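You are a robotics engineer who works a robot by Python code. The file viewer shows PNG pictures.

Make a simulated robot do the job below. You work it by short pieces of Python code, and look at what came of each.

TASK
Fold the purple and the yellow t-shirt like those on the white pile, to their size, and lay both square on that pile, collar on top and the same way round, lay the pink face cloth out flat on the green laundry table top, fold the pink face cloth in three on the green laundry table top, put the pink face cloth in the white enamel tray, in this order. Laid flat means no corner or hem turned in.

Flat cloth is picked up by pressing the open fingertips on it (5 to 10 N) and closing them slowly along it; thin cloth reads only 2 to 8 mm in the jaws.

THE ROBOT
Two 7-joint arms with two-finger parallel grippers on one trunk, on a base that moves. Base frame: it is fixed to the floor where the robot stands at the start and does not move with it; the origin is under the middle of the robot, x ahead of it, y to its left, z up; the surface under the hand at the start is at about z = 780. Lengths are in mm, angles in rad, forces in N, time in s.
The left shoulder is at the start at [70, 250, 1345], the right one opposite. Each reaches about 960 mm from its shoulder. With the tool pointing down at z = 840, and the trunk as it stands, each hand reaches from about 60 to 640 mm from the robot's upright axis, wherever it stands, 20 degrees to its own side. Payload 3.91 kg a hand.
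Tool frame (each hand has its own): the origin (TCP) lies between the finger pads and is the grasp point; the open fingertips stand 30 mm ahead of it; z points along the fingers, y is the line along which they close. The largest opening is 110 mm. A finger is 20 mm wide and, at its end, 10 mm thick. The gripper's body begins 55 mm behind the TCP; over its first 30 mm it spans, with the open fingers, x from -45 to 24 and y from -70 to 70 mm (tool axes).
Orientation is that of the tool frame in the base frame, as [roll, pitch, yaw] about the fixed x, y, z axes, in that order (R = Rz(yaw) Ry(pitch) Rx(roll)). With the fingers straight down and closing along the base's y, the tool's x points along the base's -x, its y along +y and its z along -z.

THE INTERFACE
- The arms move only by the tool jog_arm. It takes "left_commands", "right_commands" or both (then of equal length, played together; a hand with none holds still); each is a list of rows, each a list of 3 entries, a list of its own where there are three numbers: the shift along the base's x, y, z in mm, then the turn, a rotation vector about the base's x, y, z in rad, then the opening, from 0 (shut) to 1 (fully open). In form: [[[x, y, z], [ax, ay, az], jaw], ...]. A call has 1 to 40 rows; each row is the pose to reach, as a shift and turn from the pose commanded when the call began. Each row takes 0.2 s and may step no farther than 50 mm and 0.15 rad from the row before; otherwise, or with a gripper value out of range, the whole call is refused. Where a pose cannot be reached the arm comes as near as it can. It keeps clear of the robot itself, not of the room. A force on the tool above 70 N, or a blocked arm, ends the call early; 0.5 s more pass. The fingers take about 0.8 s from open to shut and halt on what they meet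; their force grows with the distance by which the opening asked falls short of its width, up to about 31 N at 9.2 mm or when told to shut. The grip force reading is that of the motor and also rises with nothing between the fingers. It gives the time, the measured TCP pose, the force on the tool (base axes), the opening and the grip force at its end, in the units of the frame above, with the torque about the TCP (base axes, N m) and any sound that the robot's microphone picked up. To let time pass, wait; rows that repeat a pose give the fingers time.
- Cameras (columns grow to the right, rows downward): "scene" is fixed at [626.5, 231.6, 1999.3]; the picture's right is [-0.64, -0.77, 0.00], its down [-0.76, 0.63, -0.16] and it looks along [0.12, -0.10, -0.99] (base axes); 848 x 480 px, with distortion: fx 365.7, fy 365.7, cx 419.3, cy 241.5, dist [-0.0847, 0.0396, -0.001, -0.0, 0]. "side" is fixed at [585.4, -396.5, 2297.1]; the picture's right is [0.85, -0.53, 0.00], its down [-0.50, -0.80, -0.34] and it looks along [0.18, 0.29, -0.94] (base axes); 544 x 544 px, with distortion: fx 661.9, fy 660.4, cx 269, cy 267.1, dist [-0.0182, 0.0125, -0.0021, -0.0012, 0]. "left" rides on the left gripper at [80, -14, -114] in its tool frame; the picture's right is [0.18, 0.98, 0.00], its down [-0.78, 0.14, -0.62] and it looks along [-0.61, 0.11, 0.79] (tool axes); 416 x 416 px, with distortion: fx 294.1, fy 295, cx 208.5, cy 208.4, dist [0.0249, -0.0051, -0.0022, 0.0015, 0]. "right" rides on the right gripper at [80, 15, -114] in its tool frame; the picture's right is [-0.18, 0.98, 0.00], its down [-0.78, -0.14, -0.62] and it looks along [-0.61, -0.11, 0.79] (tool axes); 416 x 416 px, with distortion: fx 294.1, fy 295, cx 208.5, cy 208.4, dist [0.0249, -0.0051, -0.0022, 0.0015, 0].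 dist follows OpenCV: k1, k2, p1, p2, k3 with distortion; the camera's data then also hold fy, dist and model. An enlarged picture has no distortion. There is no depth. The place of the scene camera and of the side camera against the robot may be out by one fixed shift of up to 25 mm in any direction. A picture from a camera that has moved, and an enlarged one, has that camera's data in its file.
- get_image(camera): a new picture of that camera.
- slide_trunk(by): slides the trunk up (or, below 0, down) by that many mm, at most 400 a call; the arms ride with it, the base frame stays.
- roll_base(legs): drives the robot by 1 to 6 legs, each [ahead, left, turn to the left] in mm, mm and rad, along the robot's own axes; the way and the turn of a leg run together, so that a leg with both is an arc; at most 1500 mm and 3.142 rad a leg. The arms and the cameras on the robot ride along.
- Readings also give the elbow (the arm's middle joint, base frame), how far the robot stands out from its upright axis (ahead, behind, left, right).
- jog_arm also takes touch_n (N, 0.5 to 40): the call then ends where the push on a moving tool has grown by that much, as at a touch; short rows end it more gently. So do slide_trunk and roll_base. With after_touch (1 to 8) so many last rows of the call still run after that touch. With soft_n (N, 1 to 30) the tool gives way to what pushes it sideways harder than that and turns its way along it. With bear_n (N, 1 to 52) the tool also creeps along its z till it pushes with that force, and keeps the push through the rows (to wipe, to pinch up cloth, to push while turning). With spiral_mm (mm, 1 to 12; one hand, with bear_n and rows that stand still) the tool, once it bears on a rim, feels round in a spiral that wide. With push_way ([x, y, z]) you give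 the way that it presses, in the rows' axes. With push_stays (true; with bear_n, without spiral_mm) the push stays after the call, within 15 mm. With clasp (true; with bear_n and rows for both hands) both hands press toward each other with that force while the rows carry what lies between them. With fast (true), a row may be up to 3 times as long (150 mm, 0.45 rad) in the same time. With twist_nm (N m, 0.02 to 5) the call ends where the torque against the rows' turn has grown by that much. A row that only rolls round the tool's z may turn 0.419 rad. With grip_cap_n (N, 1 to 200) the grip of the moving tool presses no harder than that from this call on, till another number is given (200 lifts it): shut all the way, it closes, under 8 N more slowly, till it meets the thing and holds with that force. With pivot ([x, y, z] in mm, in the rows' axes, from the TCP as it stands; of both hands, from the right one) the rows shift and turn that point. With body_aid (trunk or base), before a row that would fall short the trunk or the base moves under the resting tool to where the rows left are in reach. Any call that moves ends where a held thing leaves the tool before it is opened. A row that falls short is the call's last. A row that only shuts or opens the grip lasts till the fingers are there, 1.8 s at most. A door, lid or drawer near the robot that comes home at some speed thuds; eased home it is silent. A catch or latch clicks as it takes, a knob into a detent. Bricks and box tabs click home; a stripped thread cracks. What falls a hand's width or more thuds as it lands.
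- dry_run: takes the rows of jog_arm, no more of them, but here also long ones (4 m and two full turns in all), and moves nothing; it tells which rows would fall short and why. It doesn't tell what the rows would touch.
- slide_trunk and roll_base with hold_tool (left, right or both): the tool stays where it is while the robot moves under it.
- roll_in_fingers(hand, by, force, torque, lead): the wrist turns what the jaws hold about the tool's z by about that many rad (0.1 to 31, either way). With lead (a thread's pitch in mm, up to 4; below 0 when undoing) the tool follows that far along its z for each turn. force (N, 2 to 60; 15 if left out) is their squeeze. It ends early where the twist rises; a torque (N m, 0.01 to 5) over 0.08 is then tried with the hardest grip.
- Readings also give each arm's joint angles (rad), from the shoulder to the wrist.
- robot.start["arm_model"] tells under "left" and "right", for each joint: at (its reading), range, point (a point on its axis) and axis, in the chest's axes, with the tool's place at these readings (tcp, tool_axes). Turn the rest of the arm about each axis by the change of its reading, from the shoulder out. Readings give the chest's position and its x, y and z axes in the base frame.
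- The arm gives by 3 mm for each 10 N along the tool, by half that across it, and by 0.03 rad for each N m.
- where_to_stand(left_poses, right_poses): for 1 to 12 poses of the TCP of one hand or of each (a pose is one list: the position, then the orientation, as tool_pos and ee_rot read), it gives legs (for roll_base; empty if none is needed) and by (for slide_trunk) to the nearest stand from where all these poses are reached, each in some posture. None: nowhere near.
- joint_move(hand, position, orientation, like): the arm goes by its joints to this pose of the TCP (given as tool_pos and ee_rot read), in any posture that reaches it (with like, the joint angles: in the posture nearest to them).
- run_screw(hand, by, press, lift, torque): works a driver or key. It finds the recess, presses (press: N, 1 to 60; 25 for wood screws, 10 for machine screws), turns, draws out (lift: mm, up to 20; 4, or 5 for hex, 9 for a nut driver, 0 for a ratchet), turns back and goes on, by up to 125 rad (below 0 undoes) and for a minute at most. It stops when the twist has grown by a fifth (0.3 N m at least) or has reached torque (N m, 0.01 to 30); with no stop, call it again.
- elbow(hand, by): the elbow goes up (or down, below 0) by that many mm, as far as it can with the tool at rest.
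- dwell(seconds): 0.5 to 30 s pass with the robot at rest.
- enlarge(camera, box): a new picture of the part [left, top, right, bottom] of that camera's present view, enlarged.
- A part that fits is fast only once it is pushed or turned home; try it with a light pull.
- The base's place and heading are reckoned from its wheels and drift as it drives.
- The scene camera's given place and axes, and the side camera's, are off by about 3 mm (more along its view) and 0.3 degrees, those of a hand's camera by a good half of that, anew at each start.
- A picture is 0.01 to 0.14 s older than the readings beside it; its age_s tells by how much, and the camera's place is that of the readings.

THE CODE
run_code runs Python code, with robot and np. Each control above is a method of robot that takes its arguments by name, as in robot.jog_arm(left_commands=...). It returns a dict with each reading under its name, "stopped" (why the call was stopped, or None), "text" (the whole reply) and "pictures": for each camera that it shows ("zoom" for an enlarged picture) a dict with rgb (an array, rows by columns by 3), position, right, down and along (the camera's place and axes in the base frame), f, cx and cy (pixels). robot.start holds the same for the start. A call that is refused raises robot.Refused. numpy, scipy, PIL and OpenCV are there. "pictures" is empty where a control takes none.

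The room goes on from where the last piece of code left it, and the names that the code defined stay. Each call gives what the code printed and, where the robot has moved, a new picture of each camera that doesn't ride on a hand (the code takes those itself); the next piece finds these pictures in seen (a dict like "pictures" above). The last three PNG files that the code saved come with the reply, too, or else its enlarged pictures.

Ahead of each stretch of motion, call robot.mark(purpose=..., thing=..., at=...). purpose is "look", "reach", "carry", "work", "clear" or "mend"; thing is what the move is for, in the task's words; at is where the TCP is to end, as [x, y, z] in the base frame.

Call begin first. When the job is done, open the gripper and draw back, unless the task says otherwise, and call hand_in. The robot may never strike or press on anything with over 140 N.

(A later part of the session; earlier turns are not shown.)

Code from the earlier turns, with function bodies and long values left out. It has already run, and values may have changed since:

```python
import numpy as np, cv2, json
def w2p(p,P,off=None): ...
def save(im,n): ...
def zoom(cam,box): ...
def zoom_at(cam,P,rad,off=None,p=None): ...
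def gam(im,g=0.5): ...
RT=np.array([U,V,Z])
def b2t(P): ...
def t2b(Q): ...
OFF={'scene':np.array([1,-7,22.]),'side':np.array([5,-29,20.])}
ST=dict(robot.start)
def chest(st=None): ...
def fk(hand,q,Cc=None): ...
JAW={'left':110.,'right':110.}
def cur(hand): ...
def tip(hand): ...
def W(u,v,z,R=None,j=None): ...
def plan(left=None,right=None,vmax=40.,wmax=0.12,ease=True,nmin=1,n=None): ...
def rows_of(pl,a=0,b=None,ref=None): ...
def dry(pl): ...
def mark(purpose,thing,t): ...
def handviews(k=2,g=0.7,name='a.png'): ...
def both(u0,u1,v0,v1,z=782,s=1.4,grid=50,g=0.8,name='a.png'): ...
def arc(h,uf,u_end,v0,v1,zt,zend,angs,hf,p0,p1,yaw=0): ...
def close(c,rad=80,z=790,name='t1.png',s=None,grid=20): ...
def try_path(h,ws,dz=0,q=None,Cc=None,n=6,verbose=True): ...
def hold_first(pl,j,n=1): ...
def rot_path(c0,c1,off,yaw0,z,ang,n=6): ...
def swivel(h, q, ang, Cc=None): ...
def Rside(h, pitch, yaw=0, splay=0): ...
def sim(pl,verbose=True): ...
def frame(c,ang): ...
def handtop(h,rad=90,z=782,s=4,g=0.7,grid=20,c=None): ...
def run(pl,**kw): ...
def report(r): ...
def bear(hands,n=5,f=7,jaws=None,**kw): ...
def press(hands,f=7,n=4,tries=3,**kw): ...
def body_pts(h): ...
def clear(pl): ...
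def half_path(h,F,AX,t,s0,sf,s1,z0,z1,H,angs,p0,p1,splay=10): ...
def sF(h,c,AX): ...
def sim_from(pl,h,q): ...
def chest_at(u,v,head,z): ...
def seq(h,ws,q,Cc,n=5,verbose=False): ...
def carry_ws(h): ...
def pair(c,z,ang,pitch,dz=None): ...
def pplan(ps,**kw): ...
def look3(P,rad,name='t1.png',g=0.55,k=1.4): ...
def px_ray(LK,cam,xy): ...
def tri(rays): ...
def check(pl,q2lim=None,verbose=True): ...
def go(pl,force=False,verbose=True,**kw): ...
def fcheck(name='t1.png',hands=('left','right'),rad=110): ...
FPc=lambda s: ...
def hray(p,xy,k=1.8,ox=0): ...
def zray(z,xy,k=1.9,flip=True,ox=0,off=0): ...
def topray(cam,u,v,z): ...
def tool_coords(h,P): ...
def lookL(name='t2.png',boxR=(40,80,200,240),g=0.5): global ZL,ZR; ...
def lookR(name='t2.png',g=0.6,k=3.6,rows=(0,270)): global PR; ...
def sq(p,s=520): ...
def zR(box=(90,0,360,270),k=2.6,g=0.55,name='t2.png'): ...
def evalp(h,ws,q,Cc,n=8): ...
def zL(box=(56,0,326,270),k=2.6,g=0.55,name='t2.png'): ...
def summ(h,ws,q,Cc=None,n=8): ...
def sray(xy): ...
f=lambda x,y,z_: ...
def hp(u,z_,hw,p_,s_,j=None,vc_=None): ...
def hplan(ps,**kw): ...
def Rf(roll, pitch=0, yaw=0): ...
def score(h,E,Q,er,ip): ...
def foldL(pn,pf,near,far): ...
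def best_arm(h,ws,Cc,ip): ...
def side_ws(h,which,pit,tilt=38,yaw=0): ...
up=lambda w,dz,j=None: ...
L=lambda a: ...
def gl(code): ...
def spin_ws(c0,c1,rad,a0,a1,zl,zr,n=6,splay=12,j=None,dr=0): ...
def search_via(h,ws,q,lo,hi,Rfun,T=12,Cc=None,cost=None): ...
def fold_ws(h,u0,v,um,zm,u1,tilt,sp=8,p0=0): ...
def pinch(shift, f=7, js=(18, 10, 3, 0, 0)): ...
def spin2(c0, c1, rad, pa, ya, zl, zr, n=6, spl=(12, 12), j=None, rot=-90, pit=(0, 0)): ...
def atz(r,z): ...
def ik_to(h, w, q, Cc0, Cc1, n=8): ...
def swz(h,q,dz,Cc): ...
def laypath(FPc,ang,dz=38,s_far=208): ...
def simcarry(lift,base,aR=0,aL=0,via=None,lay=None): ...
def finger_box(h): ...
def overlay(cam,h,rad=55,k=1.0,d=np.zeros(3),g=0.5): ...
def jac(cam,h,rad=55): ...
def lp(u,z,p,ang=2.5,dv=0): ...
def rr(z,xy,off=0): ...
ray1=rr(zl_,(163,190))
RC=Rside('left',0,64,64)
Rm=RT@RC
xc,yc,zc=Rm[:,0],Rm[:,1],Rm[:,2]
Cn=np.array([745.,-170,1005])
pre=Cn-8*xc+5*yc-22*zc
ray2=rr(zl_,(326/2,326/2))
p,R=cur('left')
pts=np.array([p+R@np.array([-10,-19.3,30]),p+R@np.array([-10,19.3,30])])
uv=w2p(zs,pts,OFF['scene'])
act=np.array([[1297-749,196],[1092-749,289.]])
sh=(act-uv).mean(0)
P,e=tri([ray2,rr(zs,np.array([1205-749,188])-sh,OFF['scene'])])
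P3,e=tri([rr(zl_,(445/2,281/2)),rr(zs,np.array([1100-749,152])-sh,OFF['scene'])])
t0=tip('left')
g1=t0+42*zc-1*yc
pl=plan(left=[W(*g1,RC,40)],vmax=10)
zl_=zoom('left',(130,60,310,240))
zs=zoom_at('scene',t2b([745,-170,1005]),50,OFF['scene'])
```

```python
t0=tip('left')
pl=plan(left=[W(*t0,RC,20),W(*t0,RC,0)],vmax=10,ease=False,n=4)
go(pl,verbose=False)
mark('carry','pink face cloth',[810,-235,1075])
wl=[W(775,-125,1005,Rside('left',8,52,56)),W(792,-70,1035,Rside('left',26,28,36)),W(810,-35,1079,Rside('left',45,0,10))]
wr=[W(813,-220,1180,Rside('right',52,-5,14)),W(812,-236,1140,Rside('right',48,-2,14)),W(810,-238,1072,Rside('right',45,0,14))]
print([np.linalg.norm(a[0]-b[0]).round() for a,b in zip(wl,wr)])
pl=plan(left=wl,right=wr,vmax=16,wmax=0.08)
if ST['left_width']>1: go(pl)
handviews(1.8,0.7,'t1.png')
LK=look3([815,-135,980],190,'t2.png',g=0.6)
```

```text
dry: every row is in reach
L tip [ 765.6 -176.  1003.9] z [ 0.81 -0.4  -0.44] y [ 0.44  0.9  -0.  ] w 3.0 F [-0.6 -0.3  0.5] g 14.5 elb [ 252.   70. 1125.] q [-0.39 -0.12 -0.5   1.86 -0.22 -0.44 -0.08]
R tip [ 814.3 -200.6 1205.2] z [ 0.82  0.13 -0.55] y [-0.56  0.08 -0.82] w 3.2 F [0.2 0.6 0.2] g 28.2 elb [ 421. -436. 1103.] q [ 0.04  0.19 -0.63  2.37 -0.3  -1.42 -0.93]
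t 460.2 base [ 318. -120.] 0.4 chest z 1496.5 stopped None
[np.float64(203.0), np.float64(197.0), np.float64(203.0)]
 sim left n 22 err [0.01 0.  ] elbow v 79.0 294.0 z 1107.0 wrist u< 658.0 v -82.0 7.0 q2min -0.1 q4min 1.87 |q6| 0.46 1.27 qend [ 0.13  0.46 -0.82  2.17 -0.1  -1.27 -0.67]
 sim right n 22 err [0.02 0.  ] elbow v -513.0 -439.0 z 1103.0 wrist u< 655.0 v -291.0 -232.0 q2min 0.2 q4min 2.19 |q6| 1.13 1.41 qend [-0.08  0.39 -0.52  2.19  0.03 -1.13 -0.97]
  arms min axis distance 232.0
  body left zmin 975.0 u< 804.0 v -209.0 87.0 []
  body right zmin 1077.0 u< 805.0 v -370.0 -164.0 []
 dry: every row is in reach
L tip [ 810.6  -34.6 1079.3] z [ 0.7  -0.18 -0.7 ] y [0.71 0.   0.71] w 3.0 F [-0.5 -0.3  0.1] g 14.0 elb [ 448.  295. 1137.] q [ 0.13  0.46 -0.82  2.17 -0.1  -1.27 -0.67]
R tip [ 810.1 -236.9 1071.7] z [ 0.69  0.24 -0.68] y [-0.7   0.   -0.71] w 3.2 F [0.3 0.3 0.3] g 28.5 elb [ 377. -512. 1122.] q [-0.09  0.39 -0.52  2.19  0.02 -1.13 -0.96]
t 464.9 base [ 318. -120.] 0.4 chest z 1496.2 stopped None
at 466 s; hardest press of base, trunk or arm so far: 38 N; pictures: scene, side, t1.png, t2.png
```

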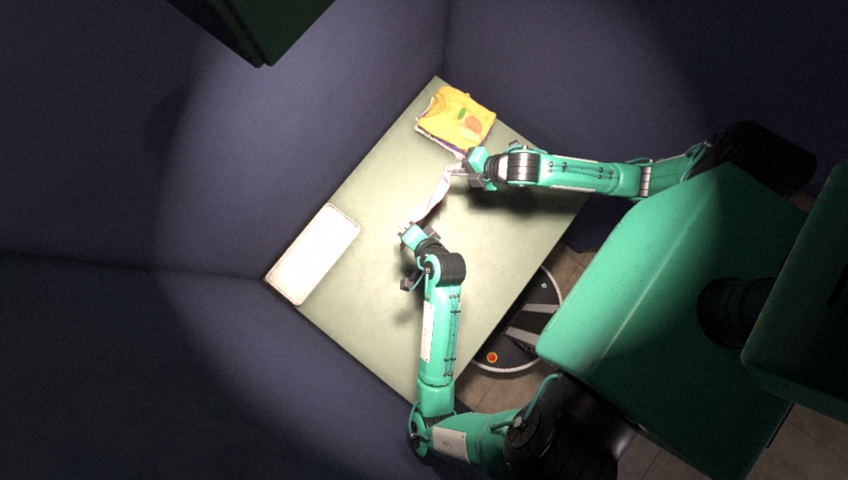

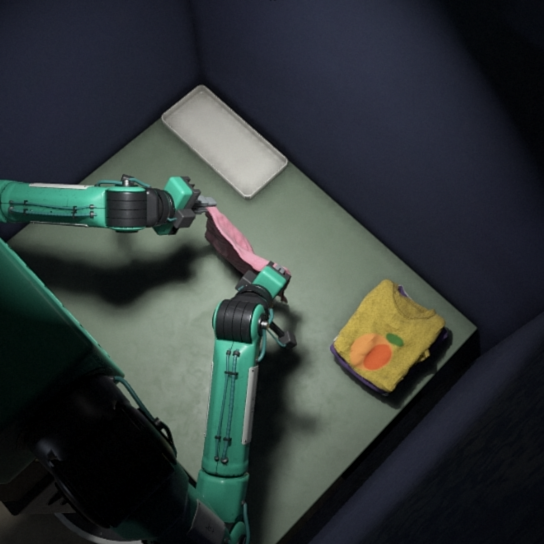

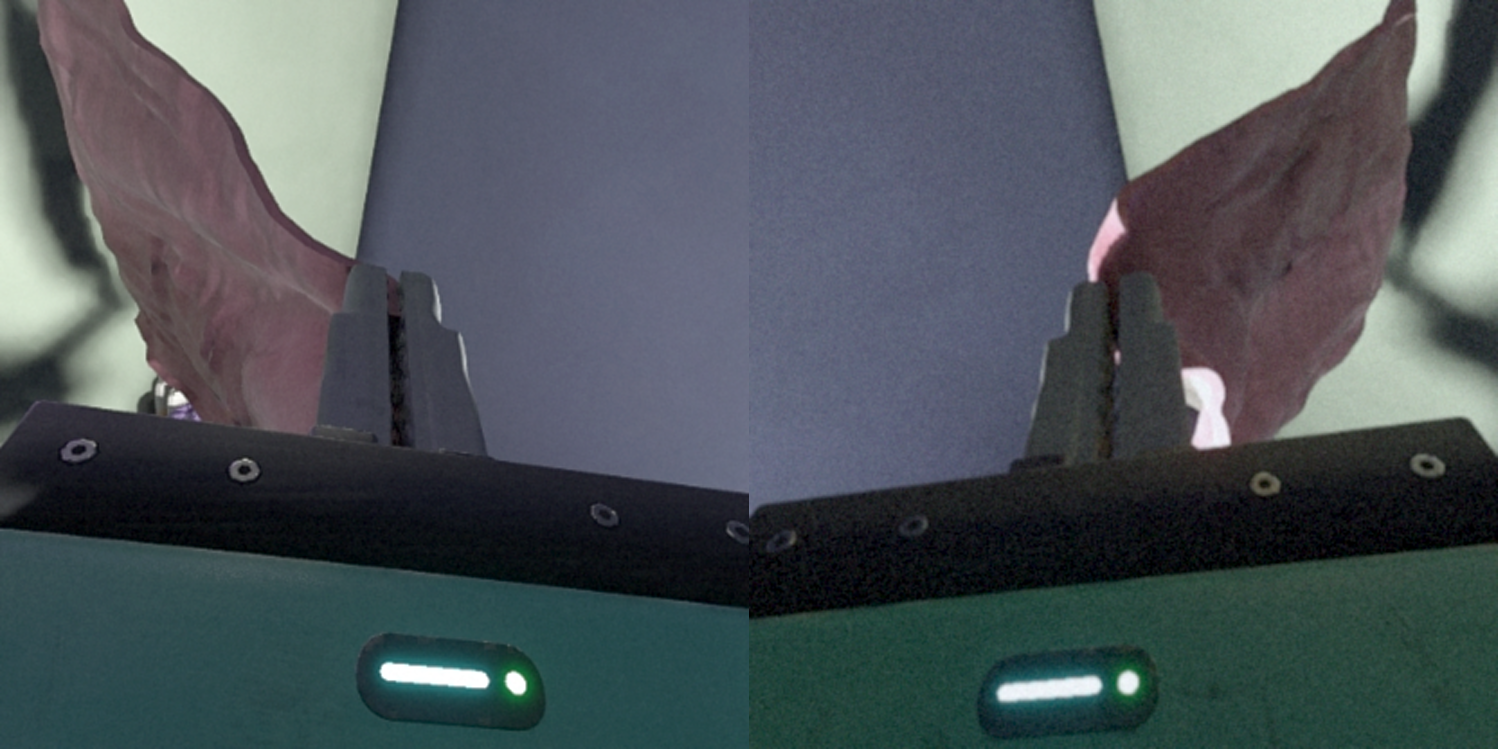

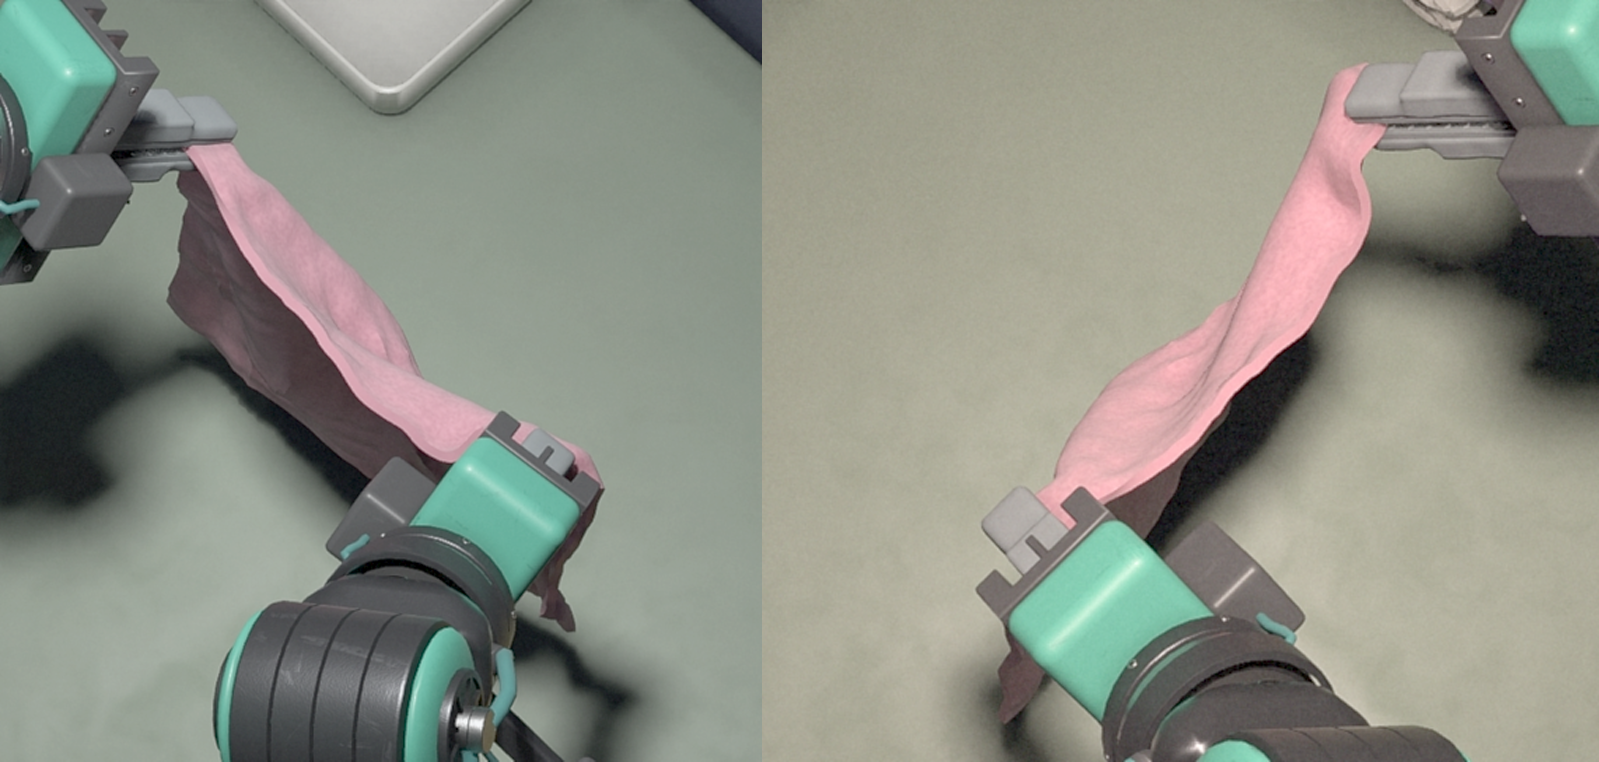

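```python
def cp(u,z,p,hw=105,c=-140,sl=6,sr=14,j=None):
    return dict(left=W(u,c+hw,z+4,Rside('left',p,0,sl),j),right=W(u,c-hw,z-3,Rside('right',p,0,sr),j))
layc=[cp(850,1050,45),cp(845,1015,45),cp(790,975,46),cp(715,915,48),cp(645,850,50),cp(595,812,52),cp(575,800,52)]
qL=np.array(ST['left_joint angles']); qR=np.array(ST['right_joint angles']); Cc=chest()
for a in (0,-10,-18):
    q_=swivel('left',qL,a) if a else qL
    print(a,(b2t(fk('left',q_,Cc)[2][3])-b2t(fk('left',qL,Cc)[2][3])).round()); summ('left',[p['left'] for p in layc],q_,Cc,4)
summ('right',[p['right'] for p in layc],qR,Cc,4)
print(JAW)
print('bottom corners',tri([px_ray(LK,'side',(168,303)),px_ray(LK,'scene',(1003,722))]))
```

```text
0 [0. 0. 0.]
l err 0.0 elb v 258.0 290.0 end elb [ 250.  258. 1142.] wr [403. -12. 939.] |q6| 0.76 1.27 q2 0.37 q4max 2.13 [-0.39  0.37 -0.94  1.56 -1.28 -0.76  0.19]
-10 [-38. -39. -20.]
l err 0.0 elb v 210.0 251.0 end elb [ 197.  210. 1152.] wr [403. -12. 939.] |q6| 0.55 1.25 q2 0.24 q4max 2.13 [-0.54  0.24 -0.69  1.56 -1.41 -0.56  0.11]
-18 [-65. -75. -31.]
l err 0.0 elb v 141.0 216.0 end elb [ 158.  147. 1167.] wr [403. -12. 939.] |q6| 0.32 1.23 q2 0.05 q4max 2.13 [-0.65  0.07 -0.46  1.56 -1.58 -0.34  0.08]
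r err 0.0 elb v -512.0 -374.0 end elb [ 145. -374. 1179.] wr [ 407. -298.  929.] |q6| 0.0 1.11 q2 0.02 q4max 2.15 [-0.71  0.02 -0.2   1.57 -0.67  0.06 -0.89]
{'left': np.float64(0.0), 'right': np.float64(0.0)}
bottom corners (array([800.7,   4.6, 848.4]), np.float64(2.4))
at 466 s; hardest press of base, trunk or arm so far: 38 N; pictures: none, as the robot has not moved
```

```python
layc=[cp(865,1050,45,106),cp(885,1012,45,108),cp(835,975,44,108),cp(760,918,43,108),cp(695,855,42,108),cp(650,814,42,108)]
mark('carry','pink face cloth',[630,-248,797])
pl=pplan(layc,vmax=20,wmax=0.08)
go(pl)
both(560,960,-330,60,785,2.0,20,0.8,'t1.png')
handviews(1.8,0.7,'t2.png')
```

```text
sim left n 26 err [0. 0.] elbow v 266.0 293.0 z 1125.0 wrist u< 727.0 v -10.0 3.0 q2min 0.38 q4min 1.68 |q6| 0.79 1.27 qend [-0.26  0.39 -0.9   1.68 -0.71 -0.79 -0.25]
 sim right n 26 err [0. 0.] elbow v -512.0 -468.0 z 1120.0 wrist u< 730.0 v -301.0 -291.0 q2min 0.27 q4min 1.69 |q6| 0.39 1.12 qend [-0.49  0.27 -0.46  1.69 -0.33 -0.39 -0.87]
  arms min axis distance 247.0
  body left zmin 832.0 u< 876.0 v -71.0 87.0 []
  body right zmin 821.0 u< 880.0 v -380.0 -215.0 []
 dry: every row is in reach
L tip [649.6 -32.4 817.7] z [ 0.67 -0.1  -0.74] y [ 0.74 -0.    0.67] w 3.0 F [-0.2 -0.6  0.3] g 14.1 elb [ 301.  263. 1129.] q [-0.26  0.38 -0.9   1.67 -0.72 -0.79 -0.26]
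R tip [ 649.2 -248.   811.4] z [ 0.64  0.25 -0.73] y [-0.75 -0.   -0.66] w 3.2 F [0.4 0.5 0.4] g 28.0 elb [ 227. -472. 1146.] q [-0.48  0.28 -0.47  1.69 -0.32 -0.4  -0.87]
t 471.8 base [ 318. -120.] 0.4 chest z 1496.4 stopped None
at 472 s; hardest press of base, trunk or arm so far: 38 N; pictures: scene, side, t1.png, t2.png
```

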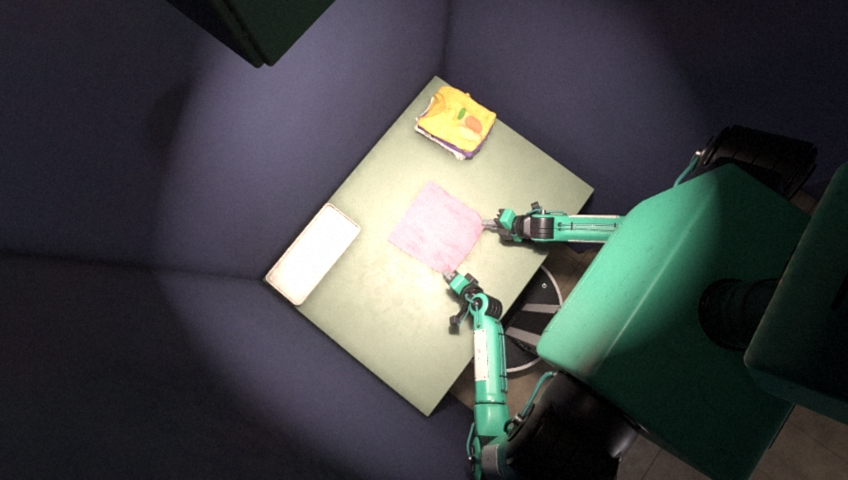

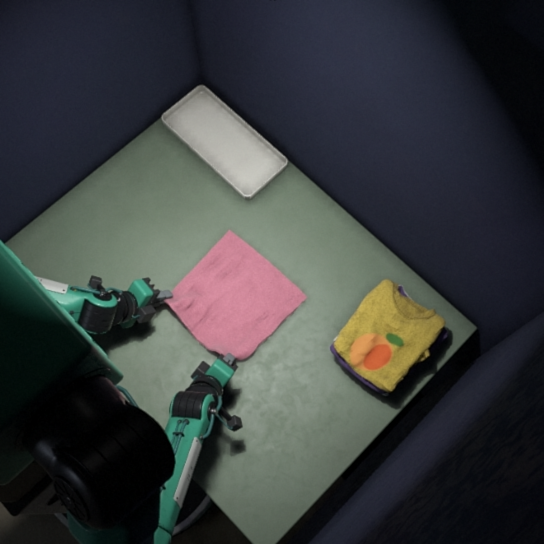

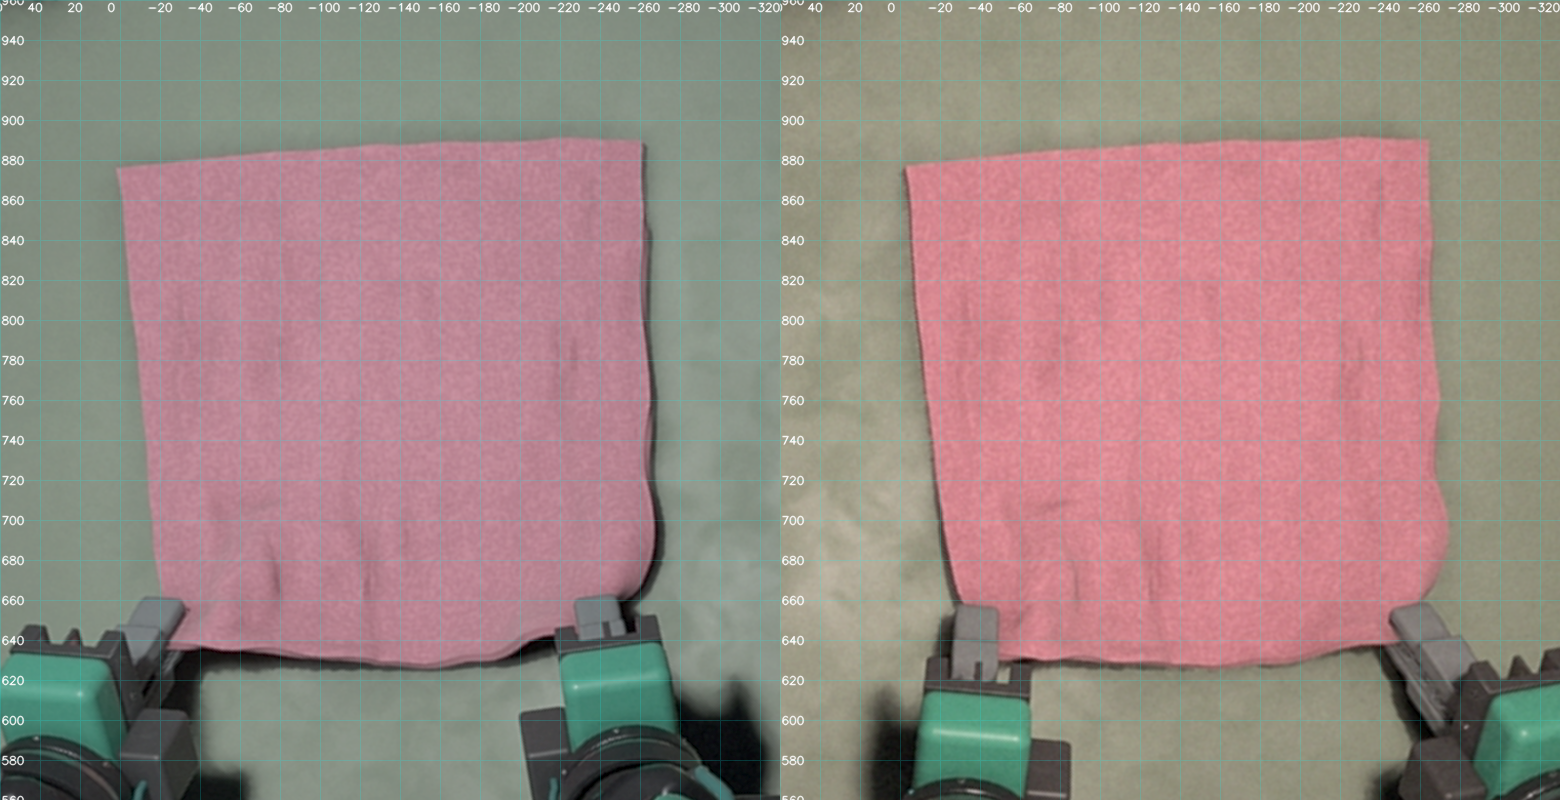

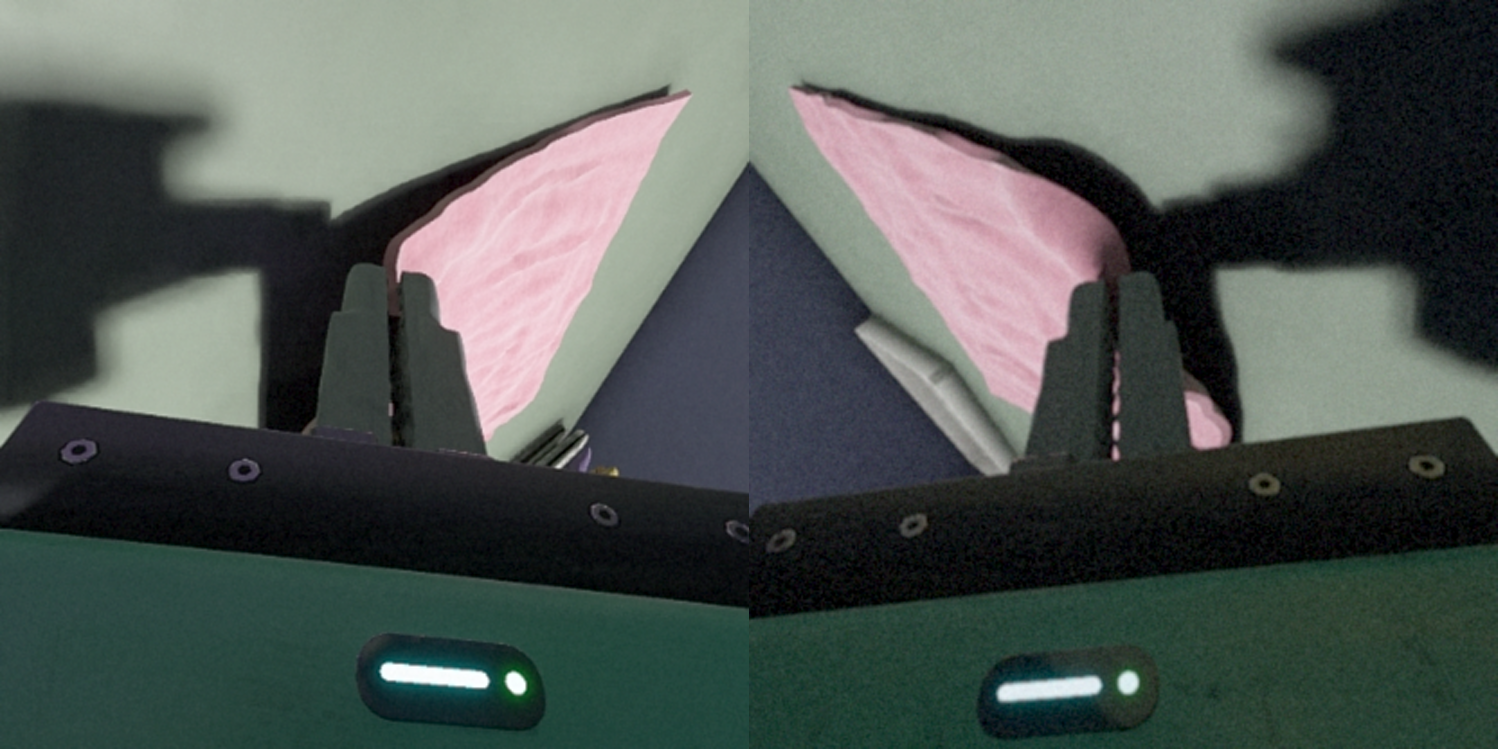

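```python
RLc=Rside('left',42,0,6); RRc=Rside('right',42,0,14)
pl=plan(left=[W(635,-20,803,RLc)],right=[W(638,-257,798,RRc)],vmax=6)
go(pl,verbose=False)
mark('clear','pink face cloth',[580,-262,860])
pl=plan(left=[W(617,-18,806,RLc,18),W(592,-18,835,RLc,22),W(580,-25,870,Rside('left',34,0,6),26)],right=[W(620,-262,801,RRc,18),W(595,-264,830,RRc,22),W(583,-258,865,Rside('right',34,0,12),26)],vmax=18)
hold_first(pl,18,2)
go(pl)
both(560,960,-330,60,785,2.0,20,0.8,'t1.png')
handviews(1.8,0.7,'t2.png')
```

```text
dry: every row is in reach
L tip [635.  -19.4 803.1] z [ 0.67 -0.11 -0.74] y [0.74 0.01 0.67] w 3.0 F [-0.1 -0.5  0.3] g 14.0 elb [ 291.  269. 1134.] q [-0.29  0.4  -0.88  1.64 -0.76 -0.74 -0.2 ]
R tip [ 638.5 -257.6  797.3] z [ 0.65  0.24 -0.72] y [-0.75  0.   -0.67] w 3.2 F [0.6 0.9 0.6] g 28.5 elb [ 221. -470. 1148.] q [-0.5   0.27 -0.45  1.65 -0.34 -0.35 -0.86]
t 474.0 base [ 318. -120.] 0.4 chest z 1496.4 stopped None
 sim left n 9 err [0.01 0.  ] elbow v 269.0 298.0 z 1134.0 wrist u< 486.0 v -2.0 5.0 q2min 0.4 q4min 1.64 |q6| 0.74 0.97 qend [-0.37  0.47 -0.91  1.94 -0.55 -0.97 -0.39]
 sim right n 9 err [0. 0.] elbow v -499.0 -469.0 z 1148.0 wrist u< 494.0 v -316.0 -303.0 q2min 0.27 q4min 1.65 |q6| 0.32 0.64 qend [-0.64  0.35 -0.48  1.96 -0.27 -0.64 -0.89]
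  arms min axis distance 266.0
  body left zmin 817.0 u< 632.0 v -62.0 94.0 ['elbow-wall']
  body right zmin 808.0 u< 640.0 v -396.0 -232.0 []
 dry: every row is in reach
NOT RUN
at 474 s; hardest press of base, trunk or arm so far: 38 N; pictures: scene, side, t1.png, t2.png
```

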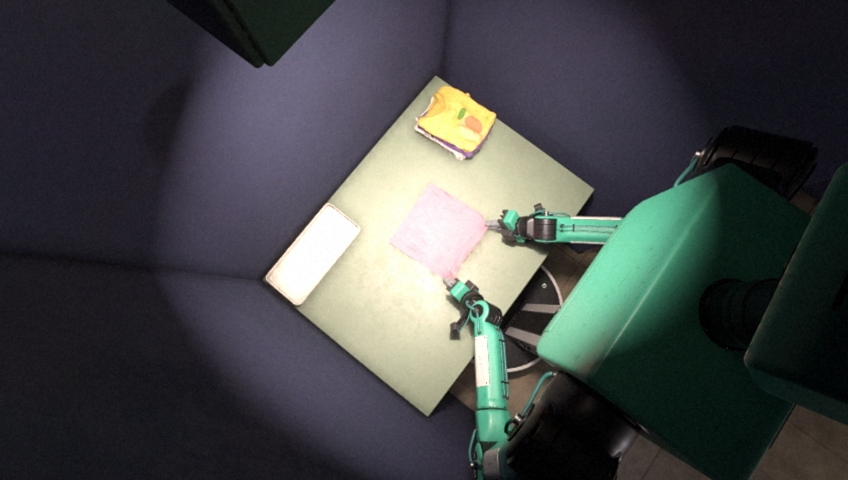

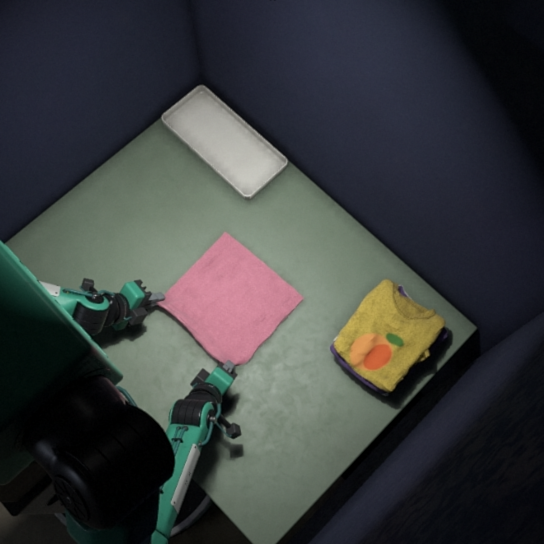

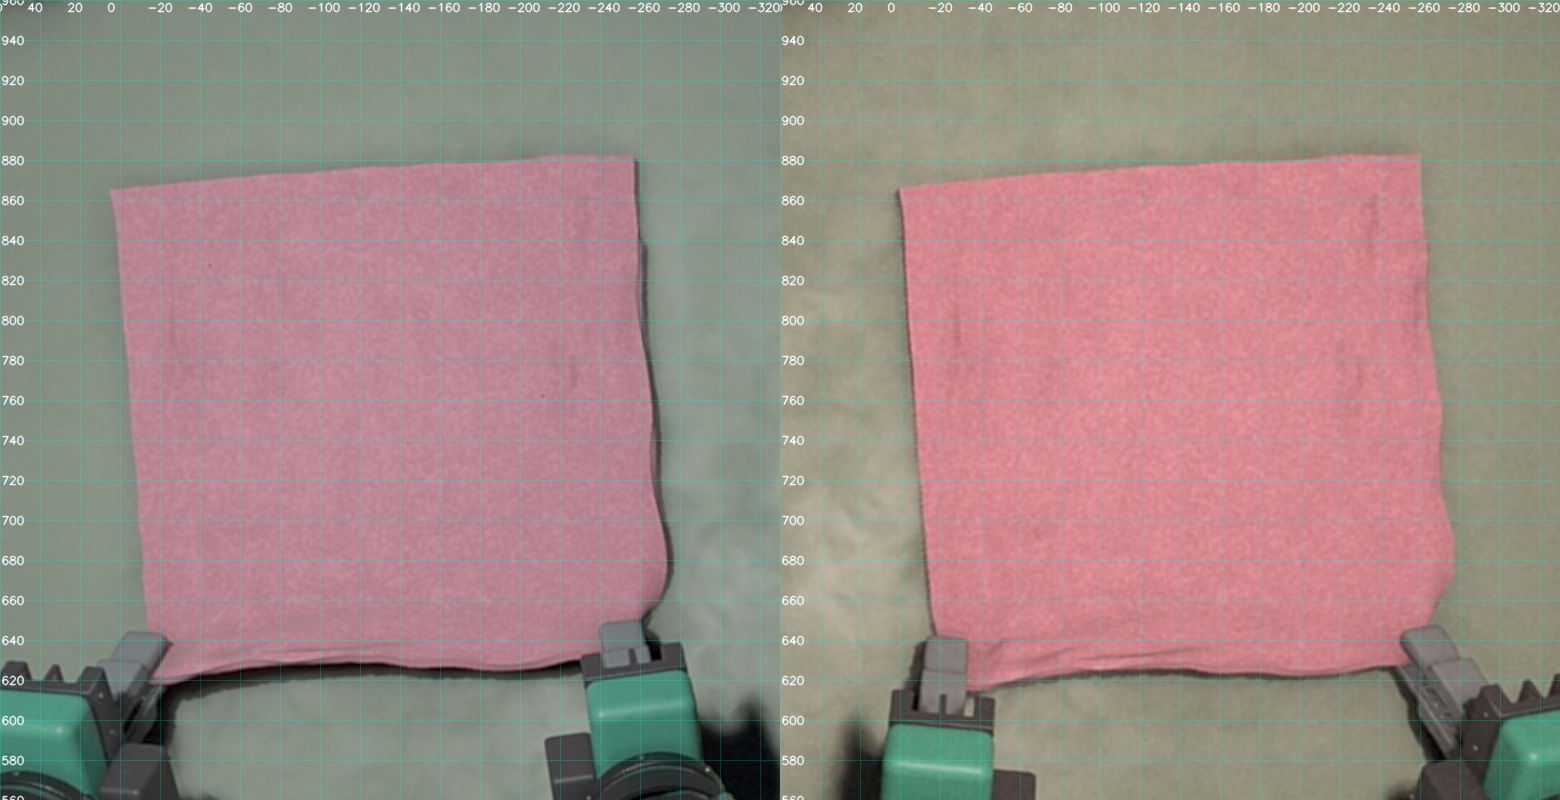

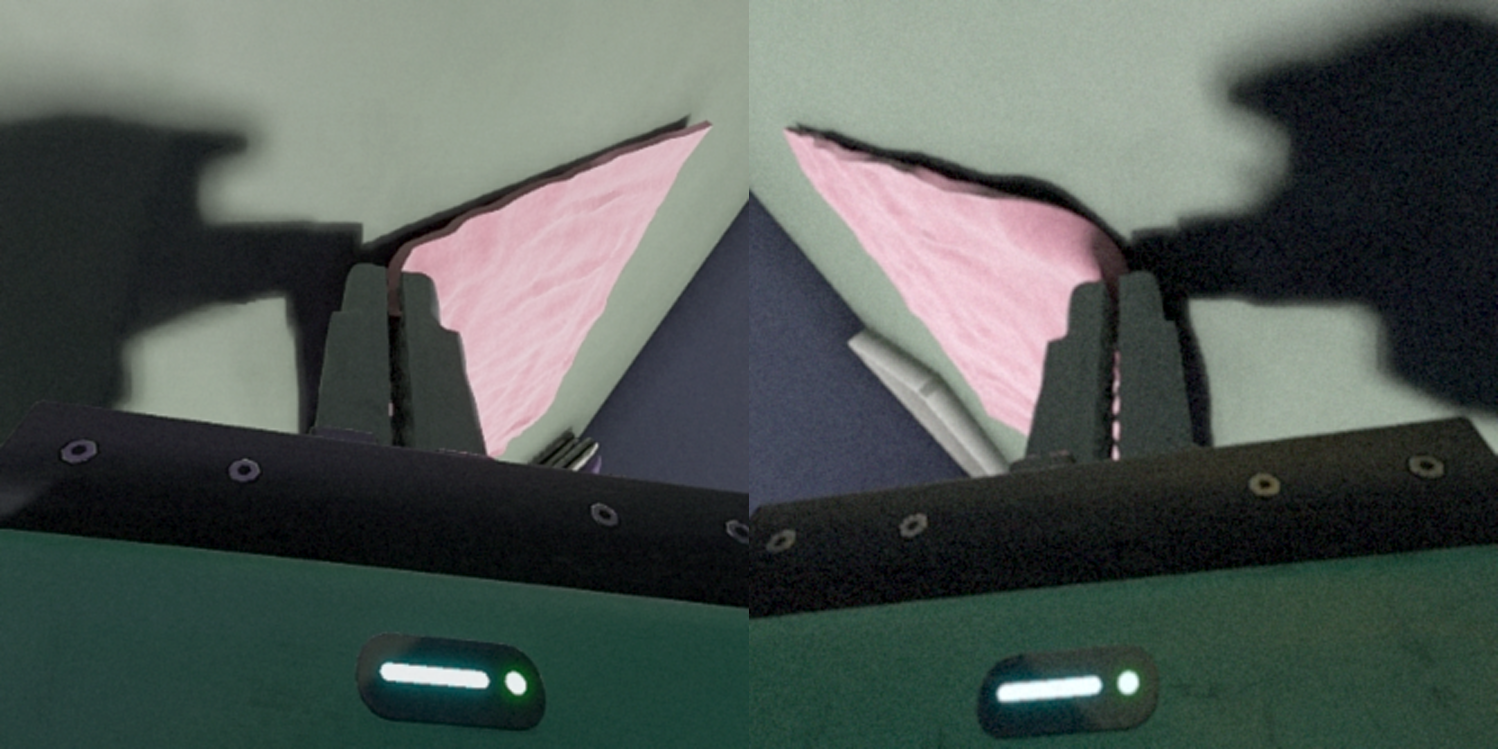

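```python
mark('clear','pink face cloth',[590,-258,855])
pl=plan(left=[W(617,-19,806,RLc,18),W(596,-22,830,Rside('left',40,0,3),22),W(590,-30,858,Rside('left',30,0,0),26)],right=[W(620,-262,801,RRc,18),W(599,-264,826,Rside('right',40,0,13),22),W(593,-256,853,Rside('right',30,0,10),26)],vmax=18)
hold_first(pl,18,2)
go(pl)
both(560,960,-330,60,785,2.0,20,0.8,'t1.png')
handviews(1.8,0.7,'t2.png')
```

```text
sim left n 8 err [0.01 0.  ] elbow v 264.0 272.0 z 1134.0 wrist u< 486.0 v -30.0 5.0 q2min 0.38 q4min 1.64 |q6| 0.74 1.11 qend [-0.34  0.38 -0.9   1.89 -0.52 -1.11 -0.46]
 sim right n 8 err [0.02 0.  ] elbow v -492.0 -469.0 z 1148.0 wrist u< 494.0 v -314.0 -293.0 q2min 0.27 q4min 1.65 |q6| 0.33 0.75 qend [-0.58  0.33 -0.5   1.93 -0.23 -0.75 -0.9 ]
  arms min axis distance 244.0
  body left zmin 817.0 u< 632.0 v -84.0 93.0 []
  body right zmin 808.0 u< 640.0 v -394.0 -226.0 []
 dry: every row is in reach
L tip [590.4 -30.6 857.7] z [ 0.5   0.   -0.86] y [ 0.86 -0.01  0.5 ] w 25.1 F [-0.3 -0.3  0.3] g 0.2 elb [ 272.  263. 1137.] q [-0.34  0.38 -0.9   1.88 -0.52 -1.11 -0.47]
R tip [ 592.7 -255.2  852.6] z [ 0.5   0.17 -0.85] y [-0.86  0.   -0.51] w 25.3 F [0.3 0.4 0.4] g 0.0 elb [ 191. -483. 1168.] q [-0.59  0.3  -0.48  1.93 -0.24 -0.74 -0.92]
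t 476.9 base [ 318. -120.] 0.4 chest z 1496.5 stopped None
at 477 s; hardest press of base, trunk or arm so far: 38 N; pictures: scene, side, t1.png, t2.png
```

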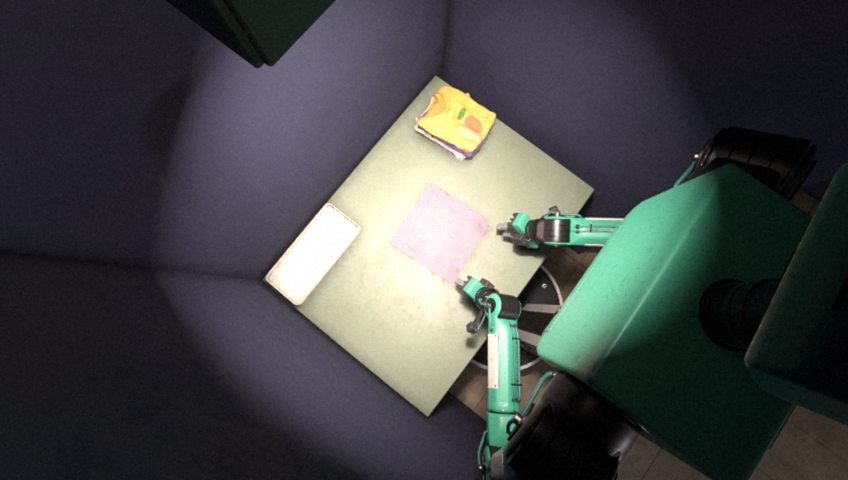

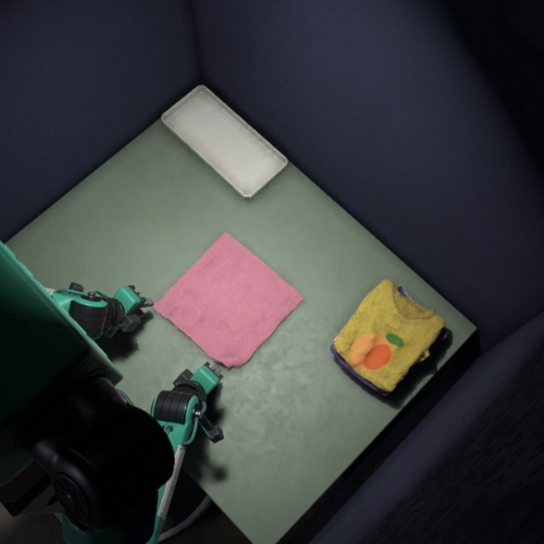

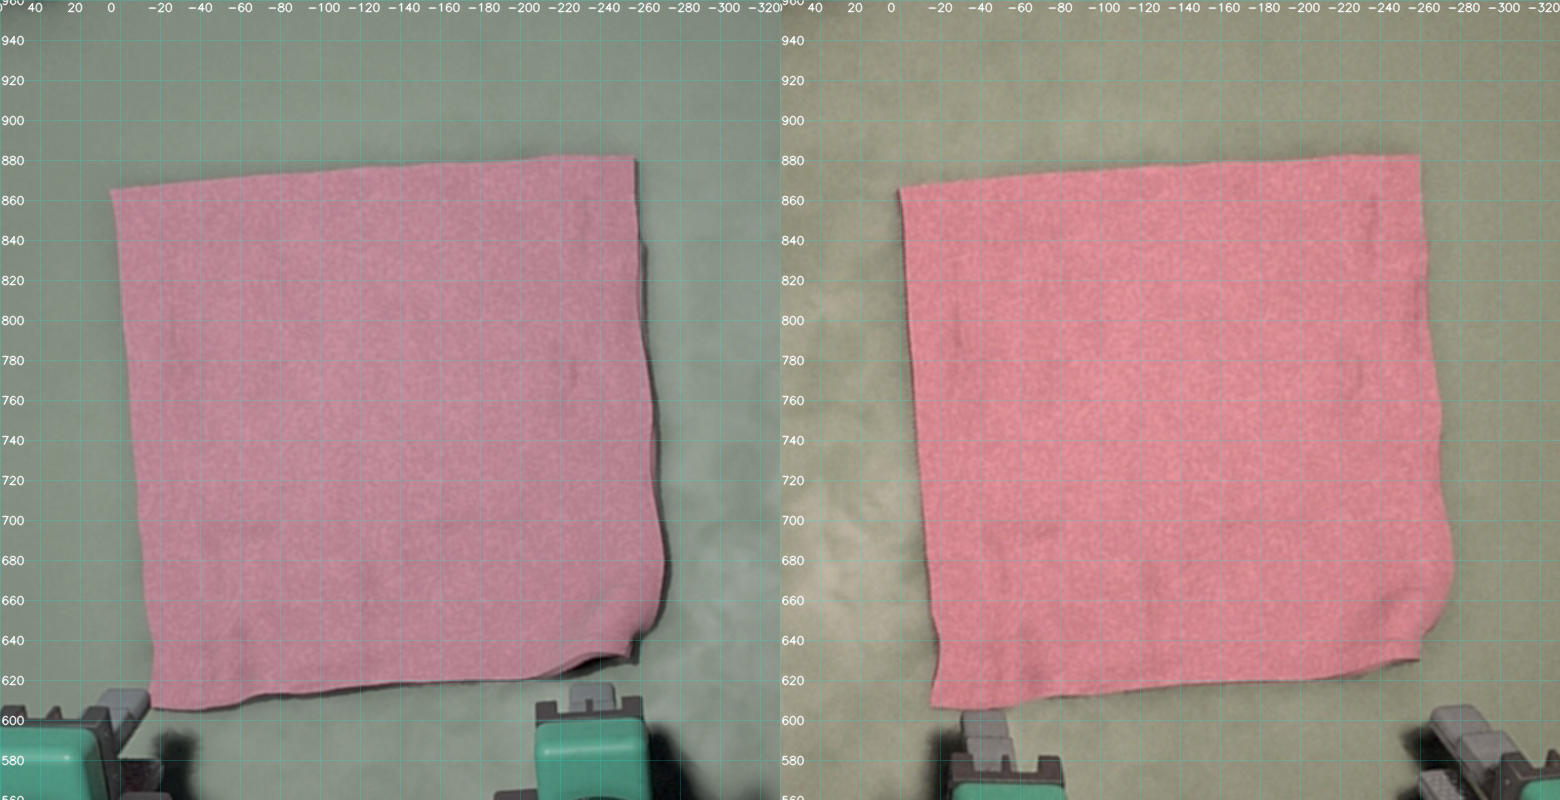

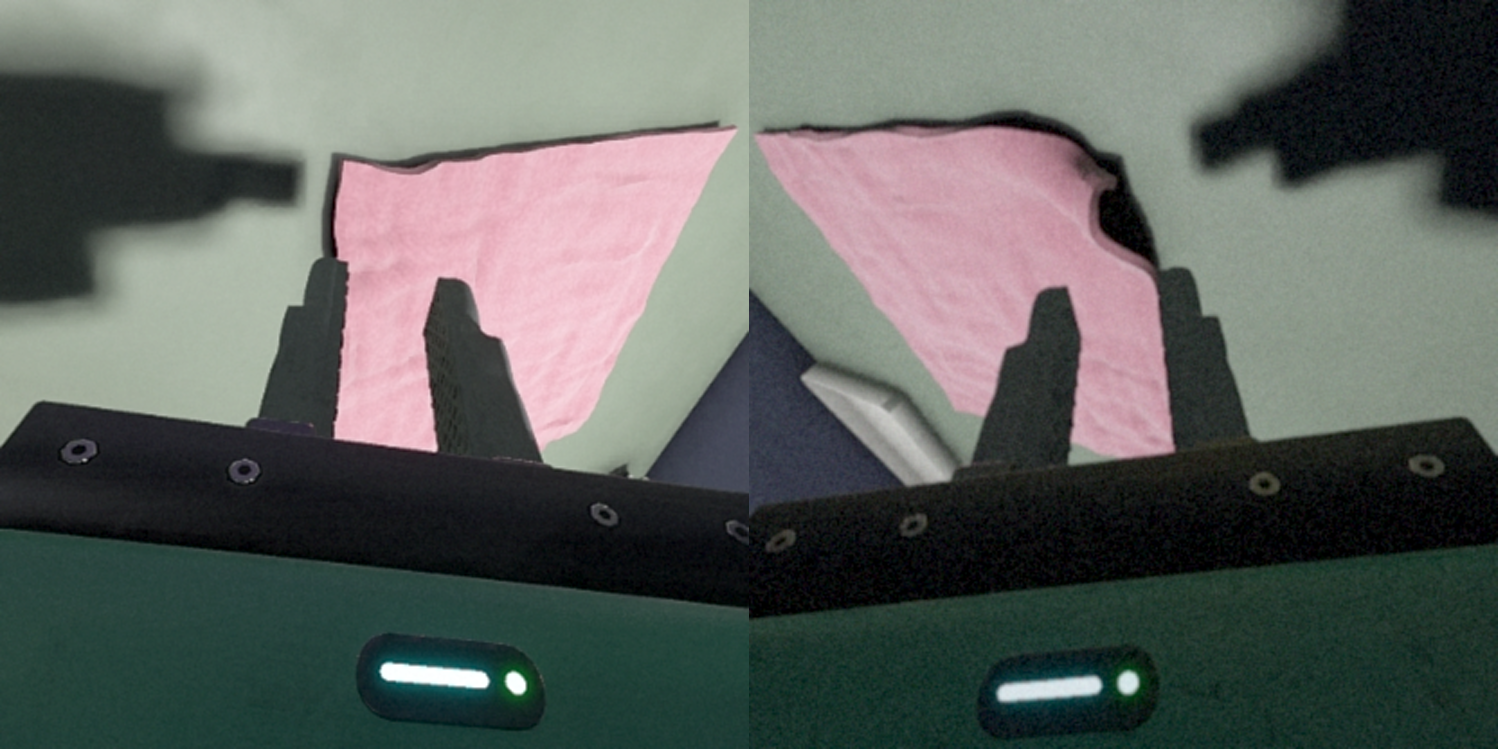

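```python
LK=look3([645,-250,788],50,'t1.png',g=0.7)
zr=zR(box=(140,40,260,160),k=2.0,g=0.7,name='t2.png')
```

```text
at 477 s; hardest press of base, trunk or arm so far: 38 N; pictures: t1.png, t2.png
```

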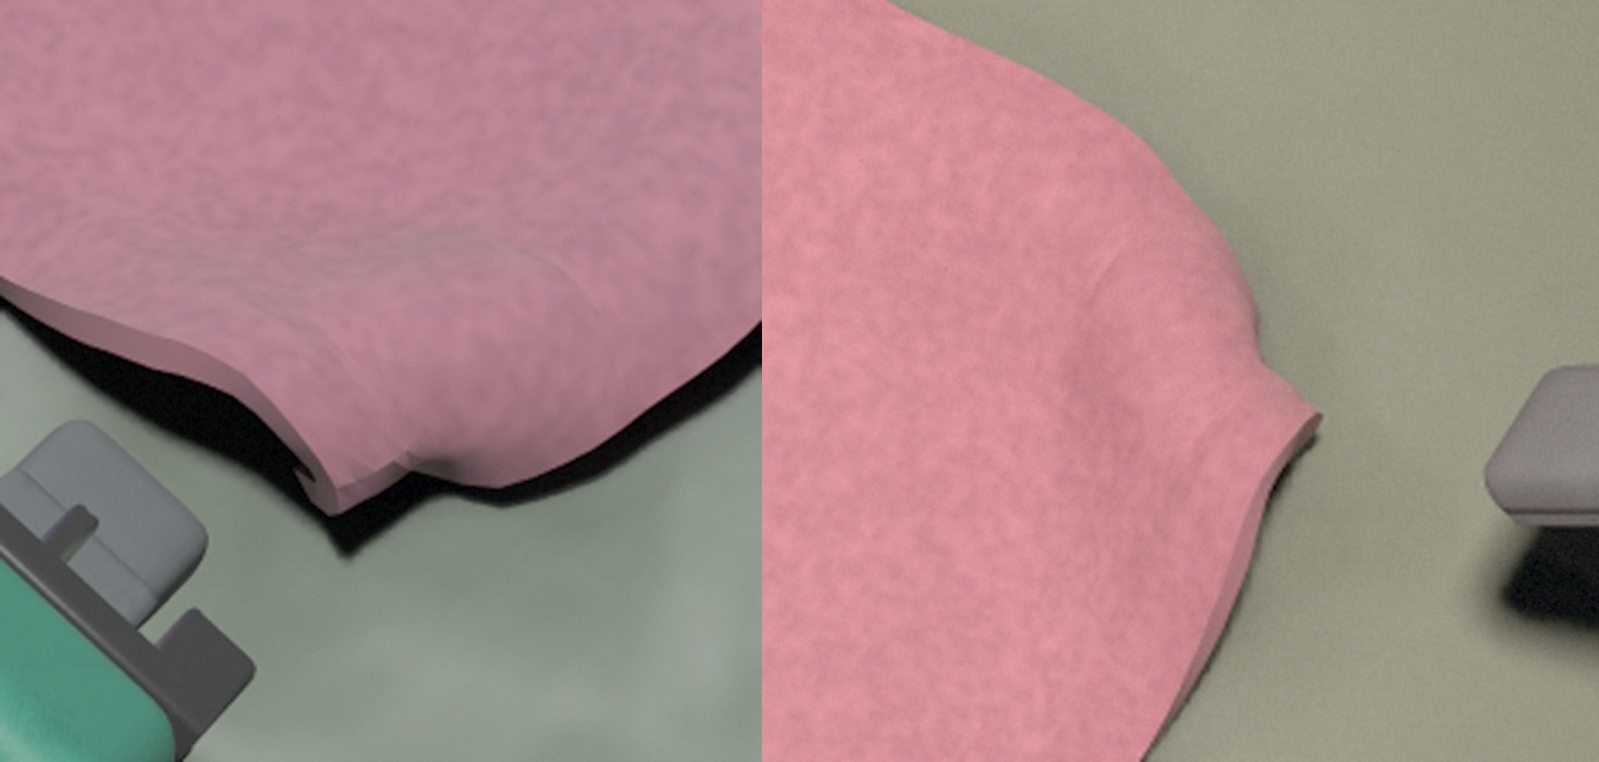

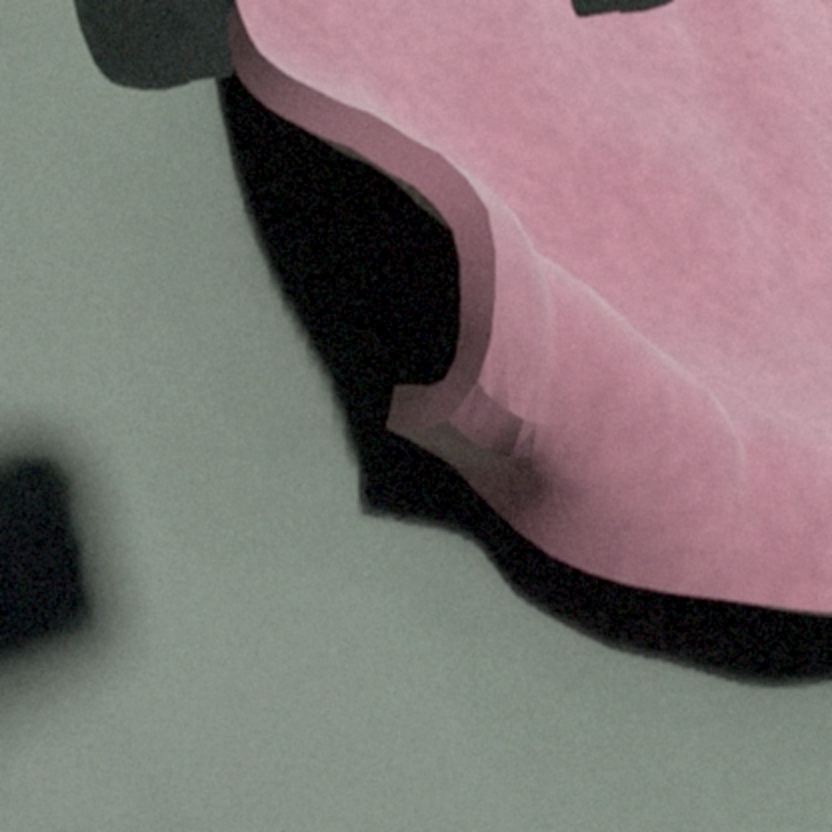

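```python
o=t2b([0,2,0])
print('kink',tri([px_ray(LK,'side',(335,510)),px_ray(LK,'scene',(1320,416))]),tri([px_ray(LK,'side',(335,510)),zray(zr,(458,420),2.0,off=o)]))
print('tip',tri([px_ray(LK,'side',(297,470)),zray(zr,(394,387),2.0,off=o)]),tri([px_ray(LK,'side',(302,484)),zray(zr,(388,427),2.0,off=o)]))
print('arch',tri([px_ray(LK,'side',(242,372)),zray(zr,(490,215),2.0,off=o)]),tri([px_ray(LK,'side',(242,372)),px_ray(LK,'scene',(1262,480))]))
print('notch',tri([px_ray(LK,'side',(415,452)),zray(zr,(522,420),2.0,off=o)]),tri([px_ray(LK,'side',(415,452)),px_ray(LK,'scene',(1260,358))]))
print('side edge',tri([px_ray(LK,'side',(500,488)),zray(zr,(555,558),2.0,off=o)]))
print('shadow',atz(px_ray(LK,'side',(348,557)),780),atz(zray(zr,(362,512),2.0,off=o),780))
```

```text
kink (array([ 629.5, -256.4,  797.3]), np.float64(0.2)) (array([ 629.6, -258.4,  803.3]), np.float64(1.0))
tip (array([ 630.3, -249.7,  793.4]), np.float64(0.4)) (array([ 630.4, -251.4,  790. ]), np.float64(1.3))
arch (array([ 631.8, -241.4,  813.6]), np.float64(0.8)) (array([ 631.1, -240.2,  811.1]), np.float64(0.5))
notch (array([ 639.8, -258. ,  801.4]), np.float64(0.8)) (array([ 640.9, -257.9,  797. ]), np.float64(0.2))
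side edge (array([ 645.2, -267.2,  793.8]), np.float64(0.3))
shadow [ 628.6 -258.2  780. ] [ 632.6 -256.5  780. ]
at 477 s; hardest press of base, trunk or arm so far: 38 N; pictures: none, as the robot has not moved
```

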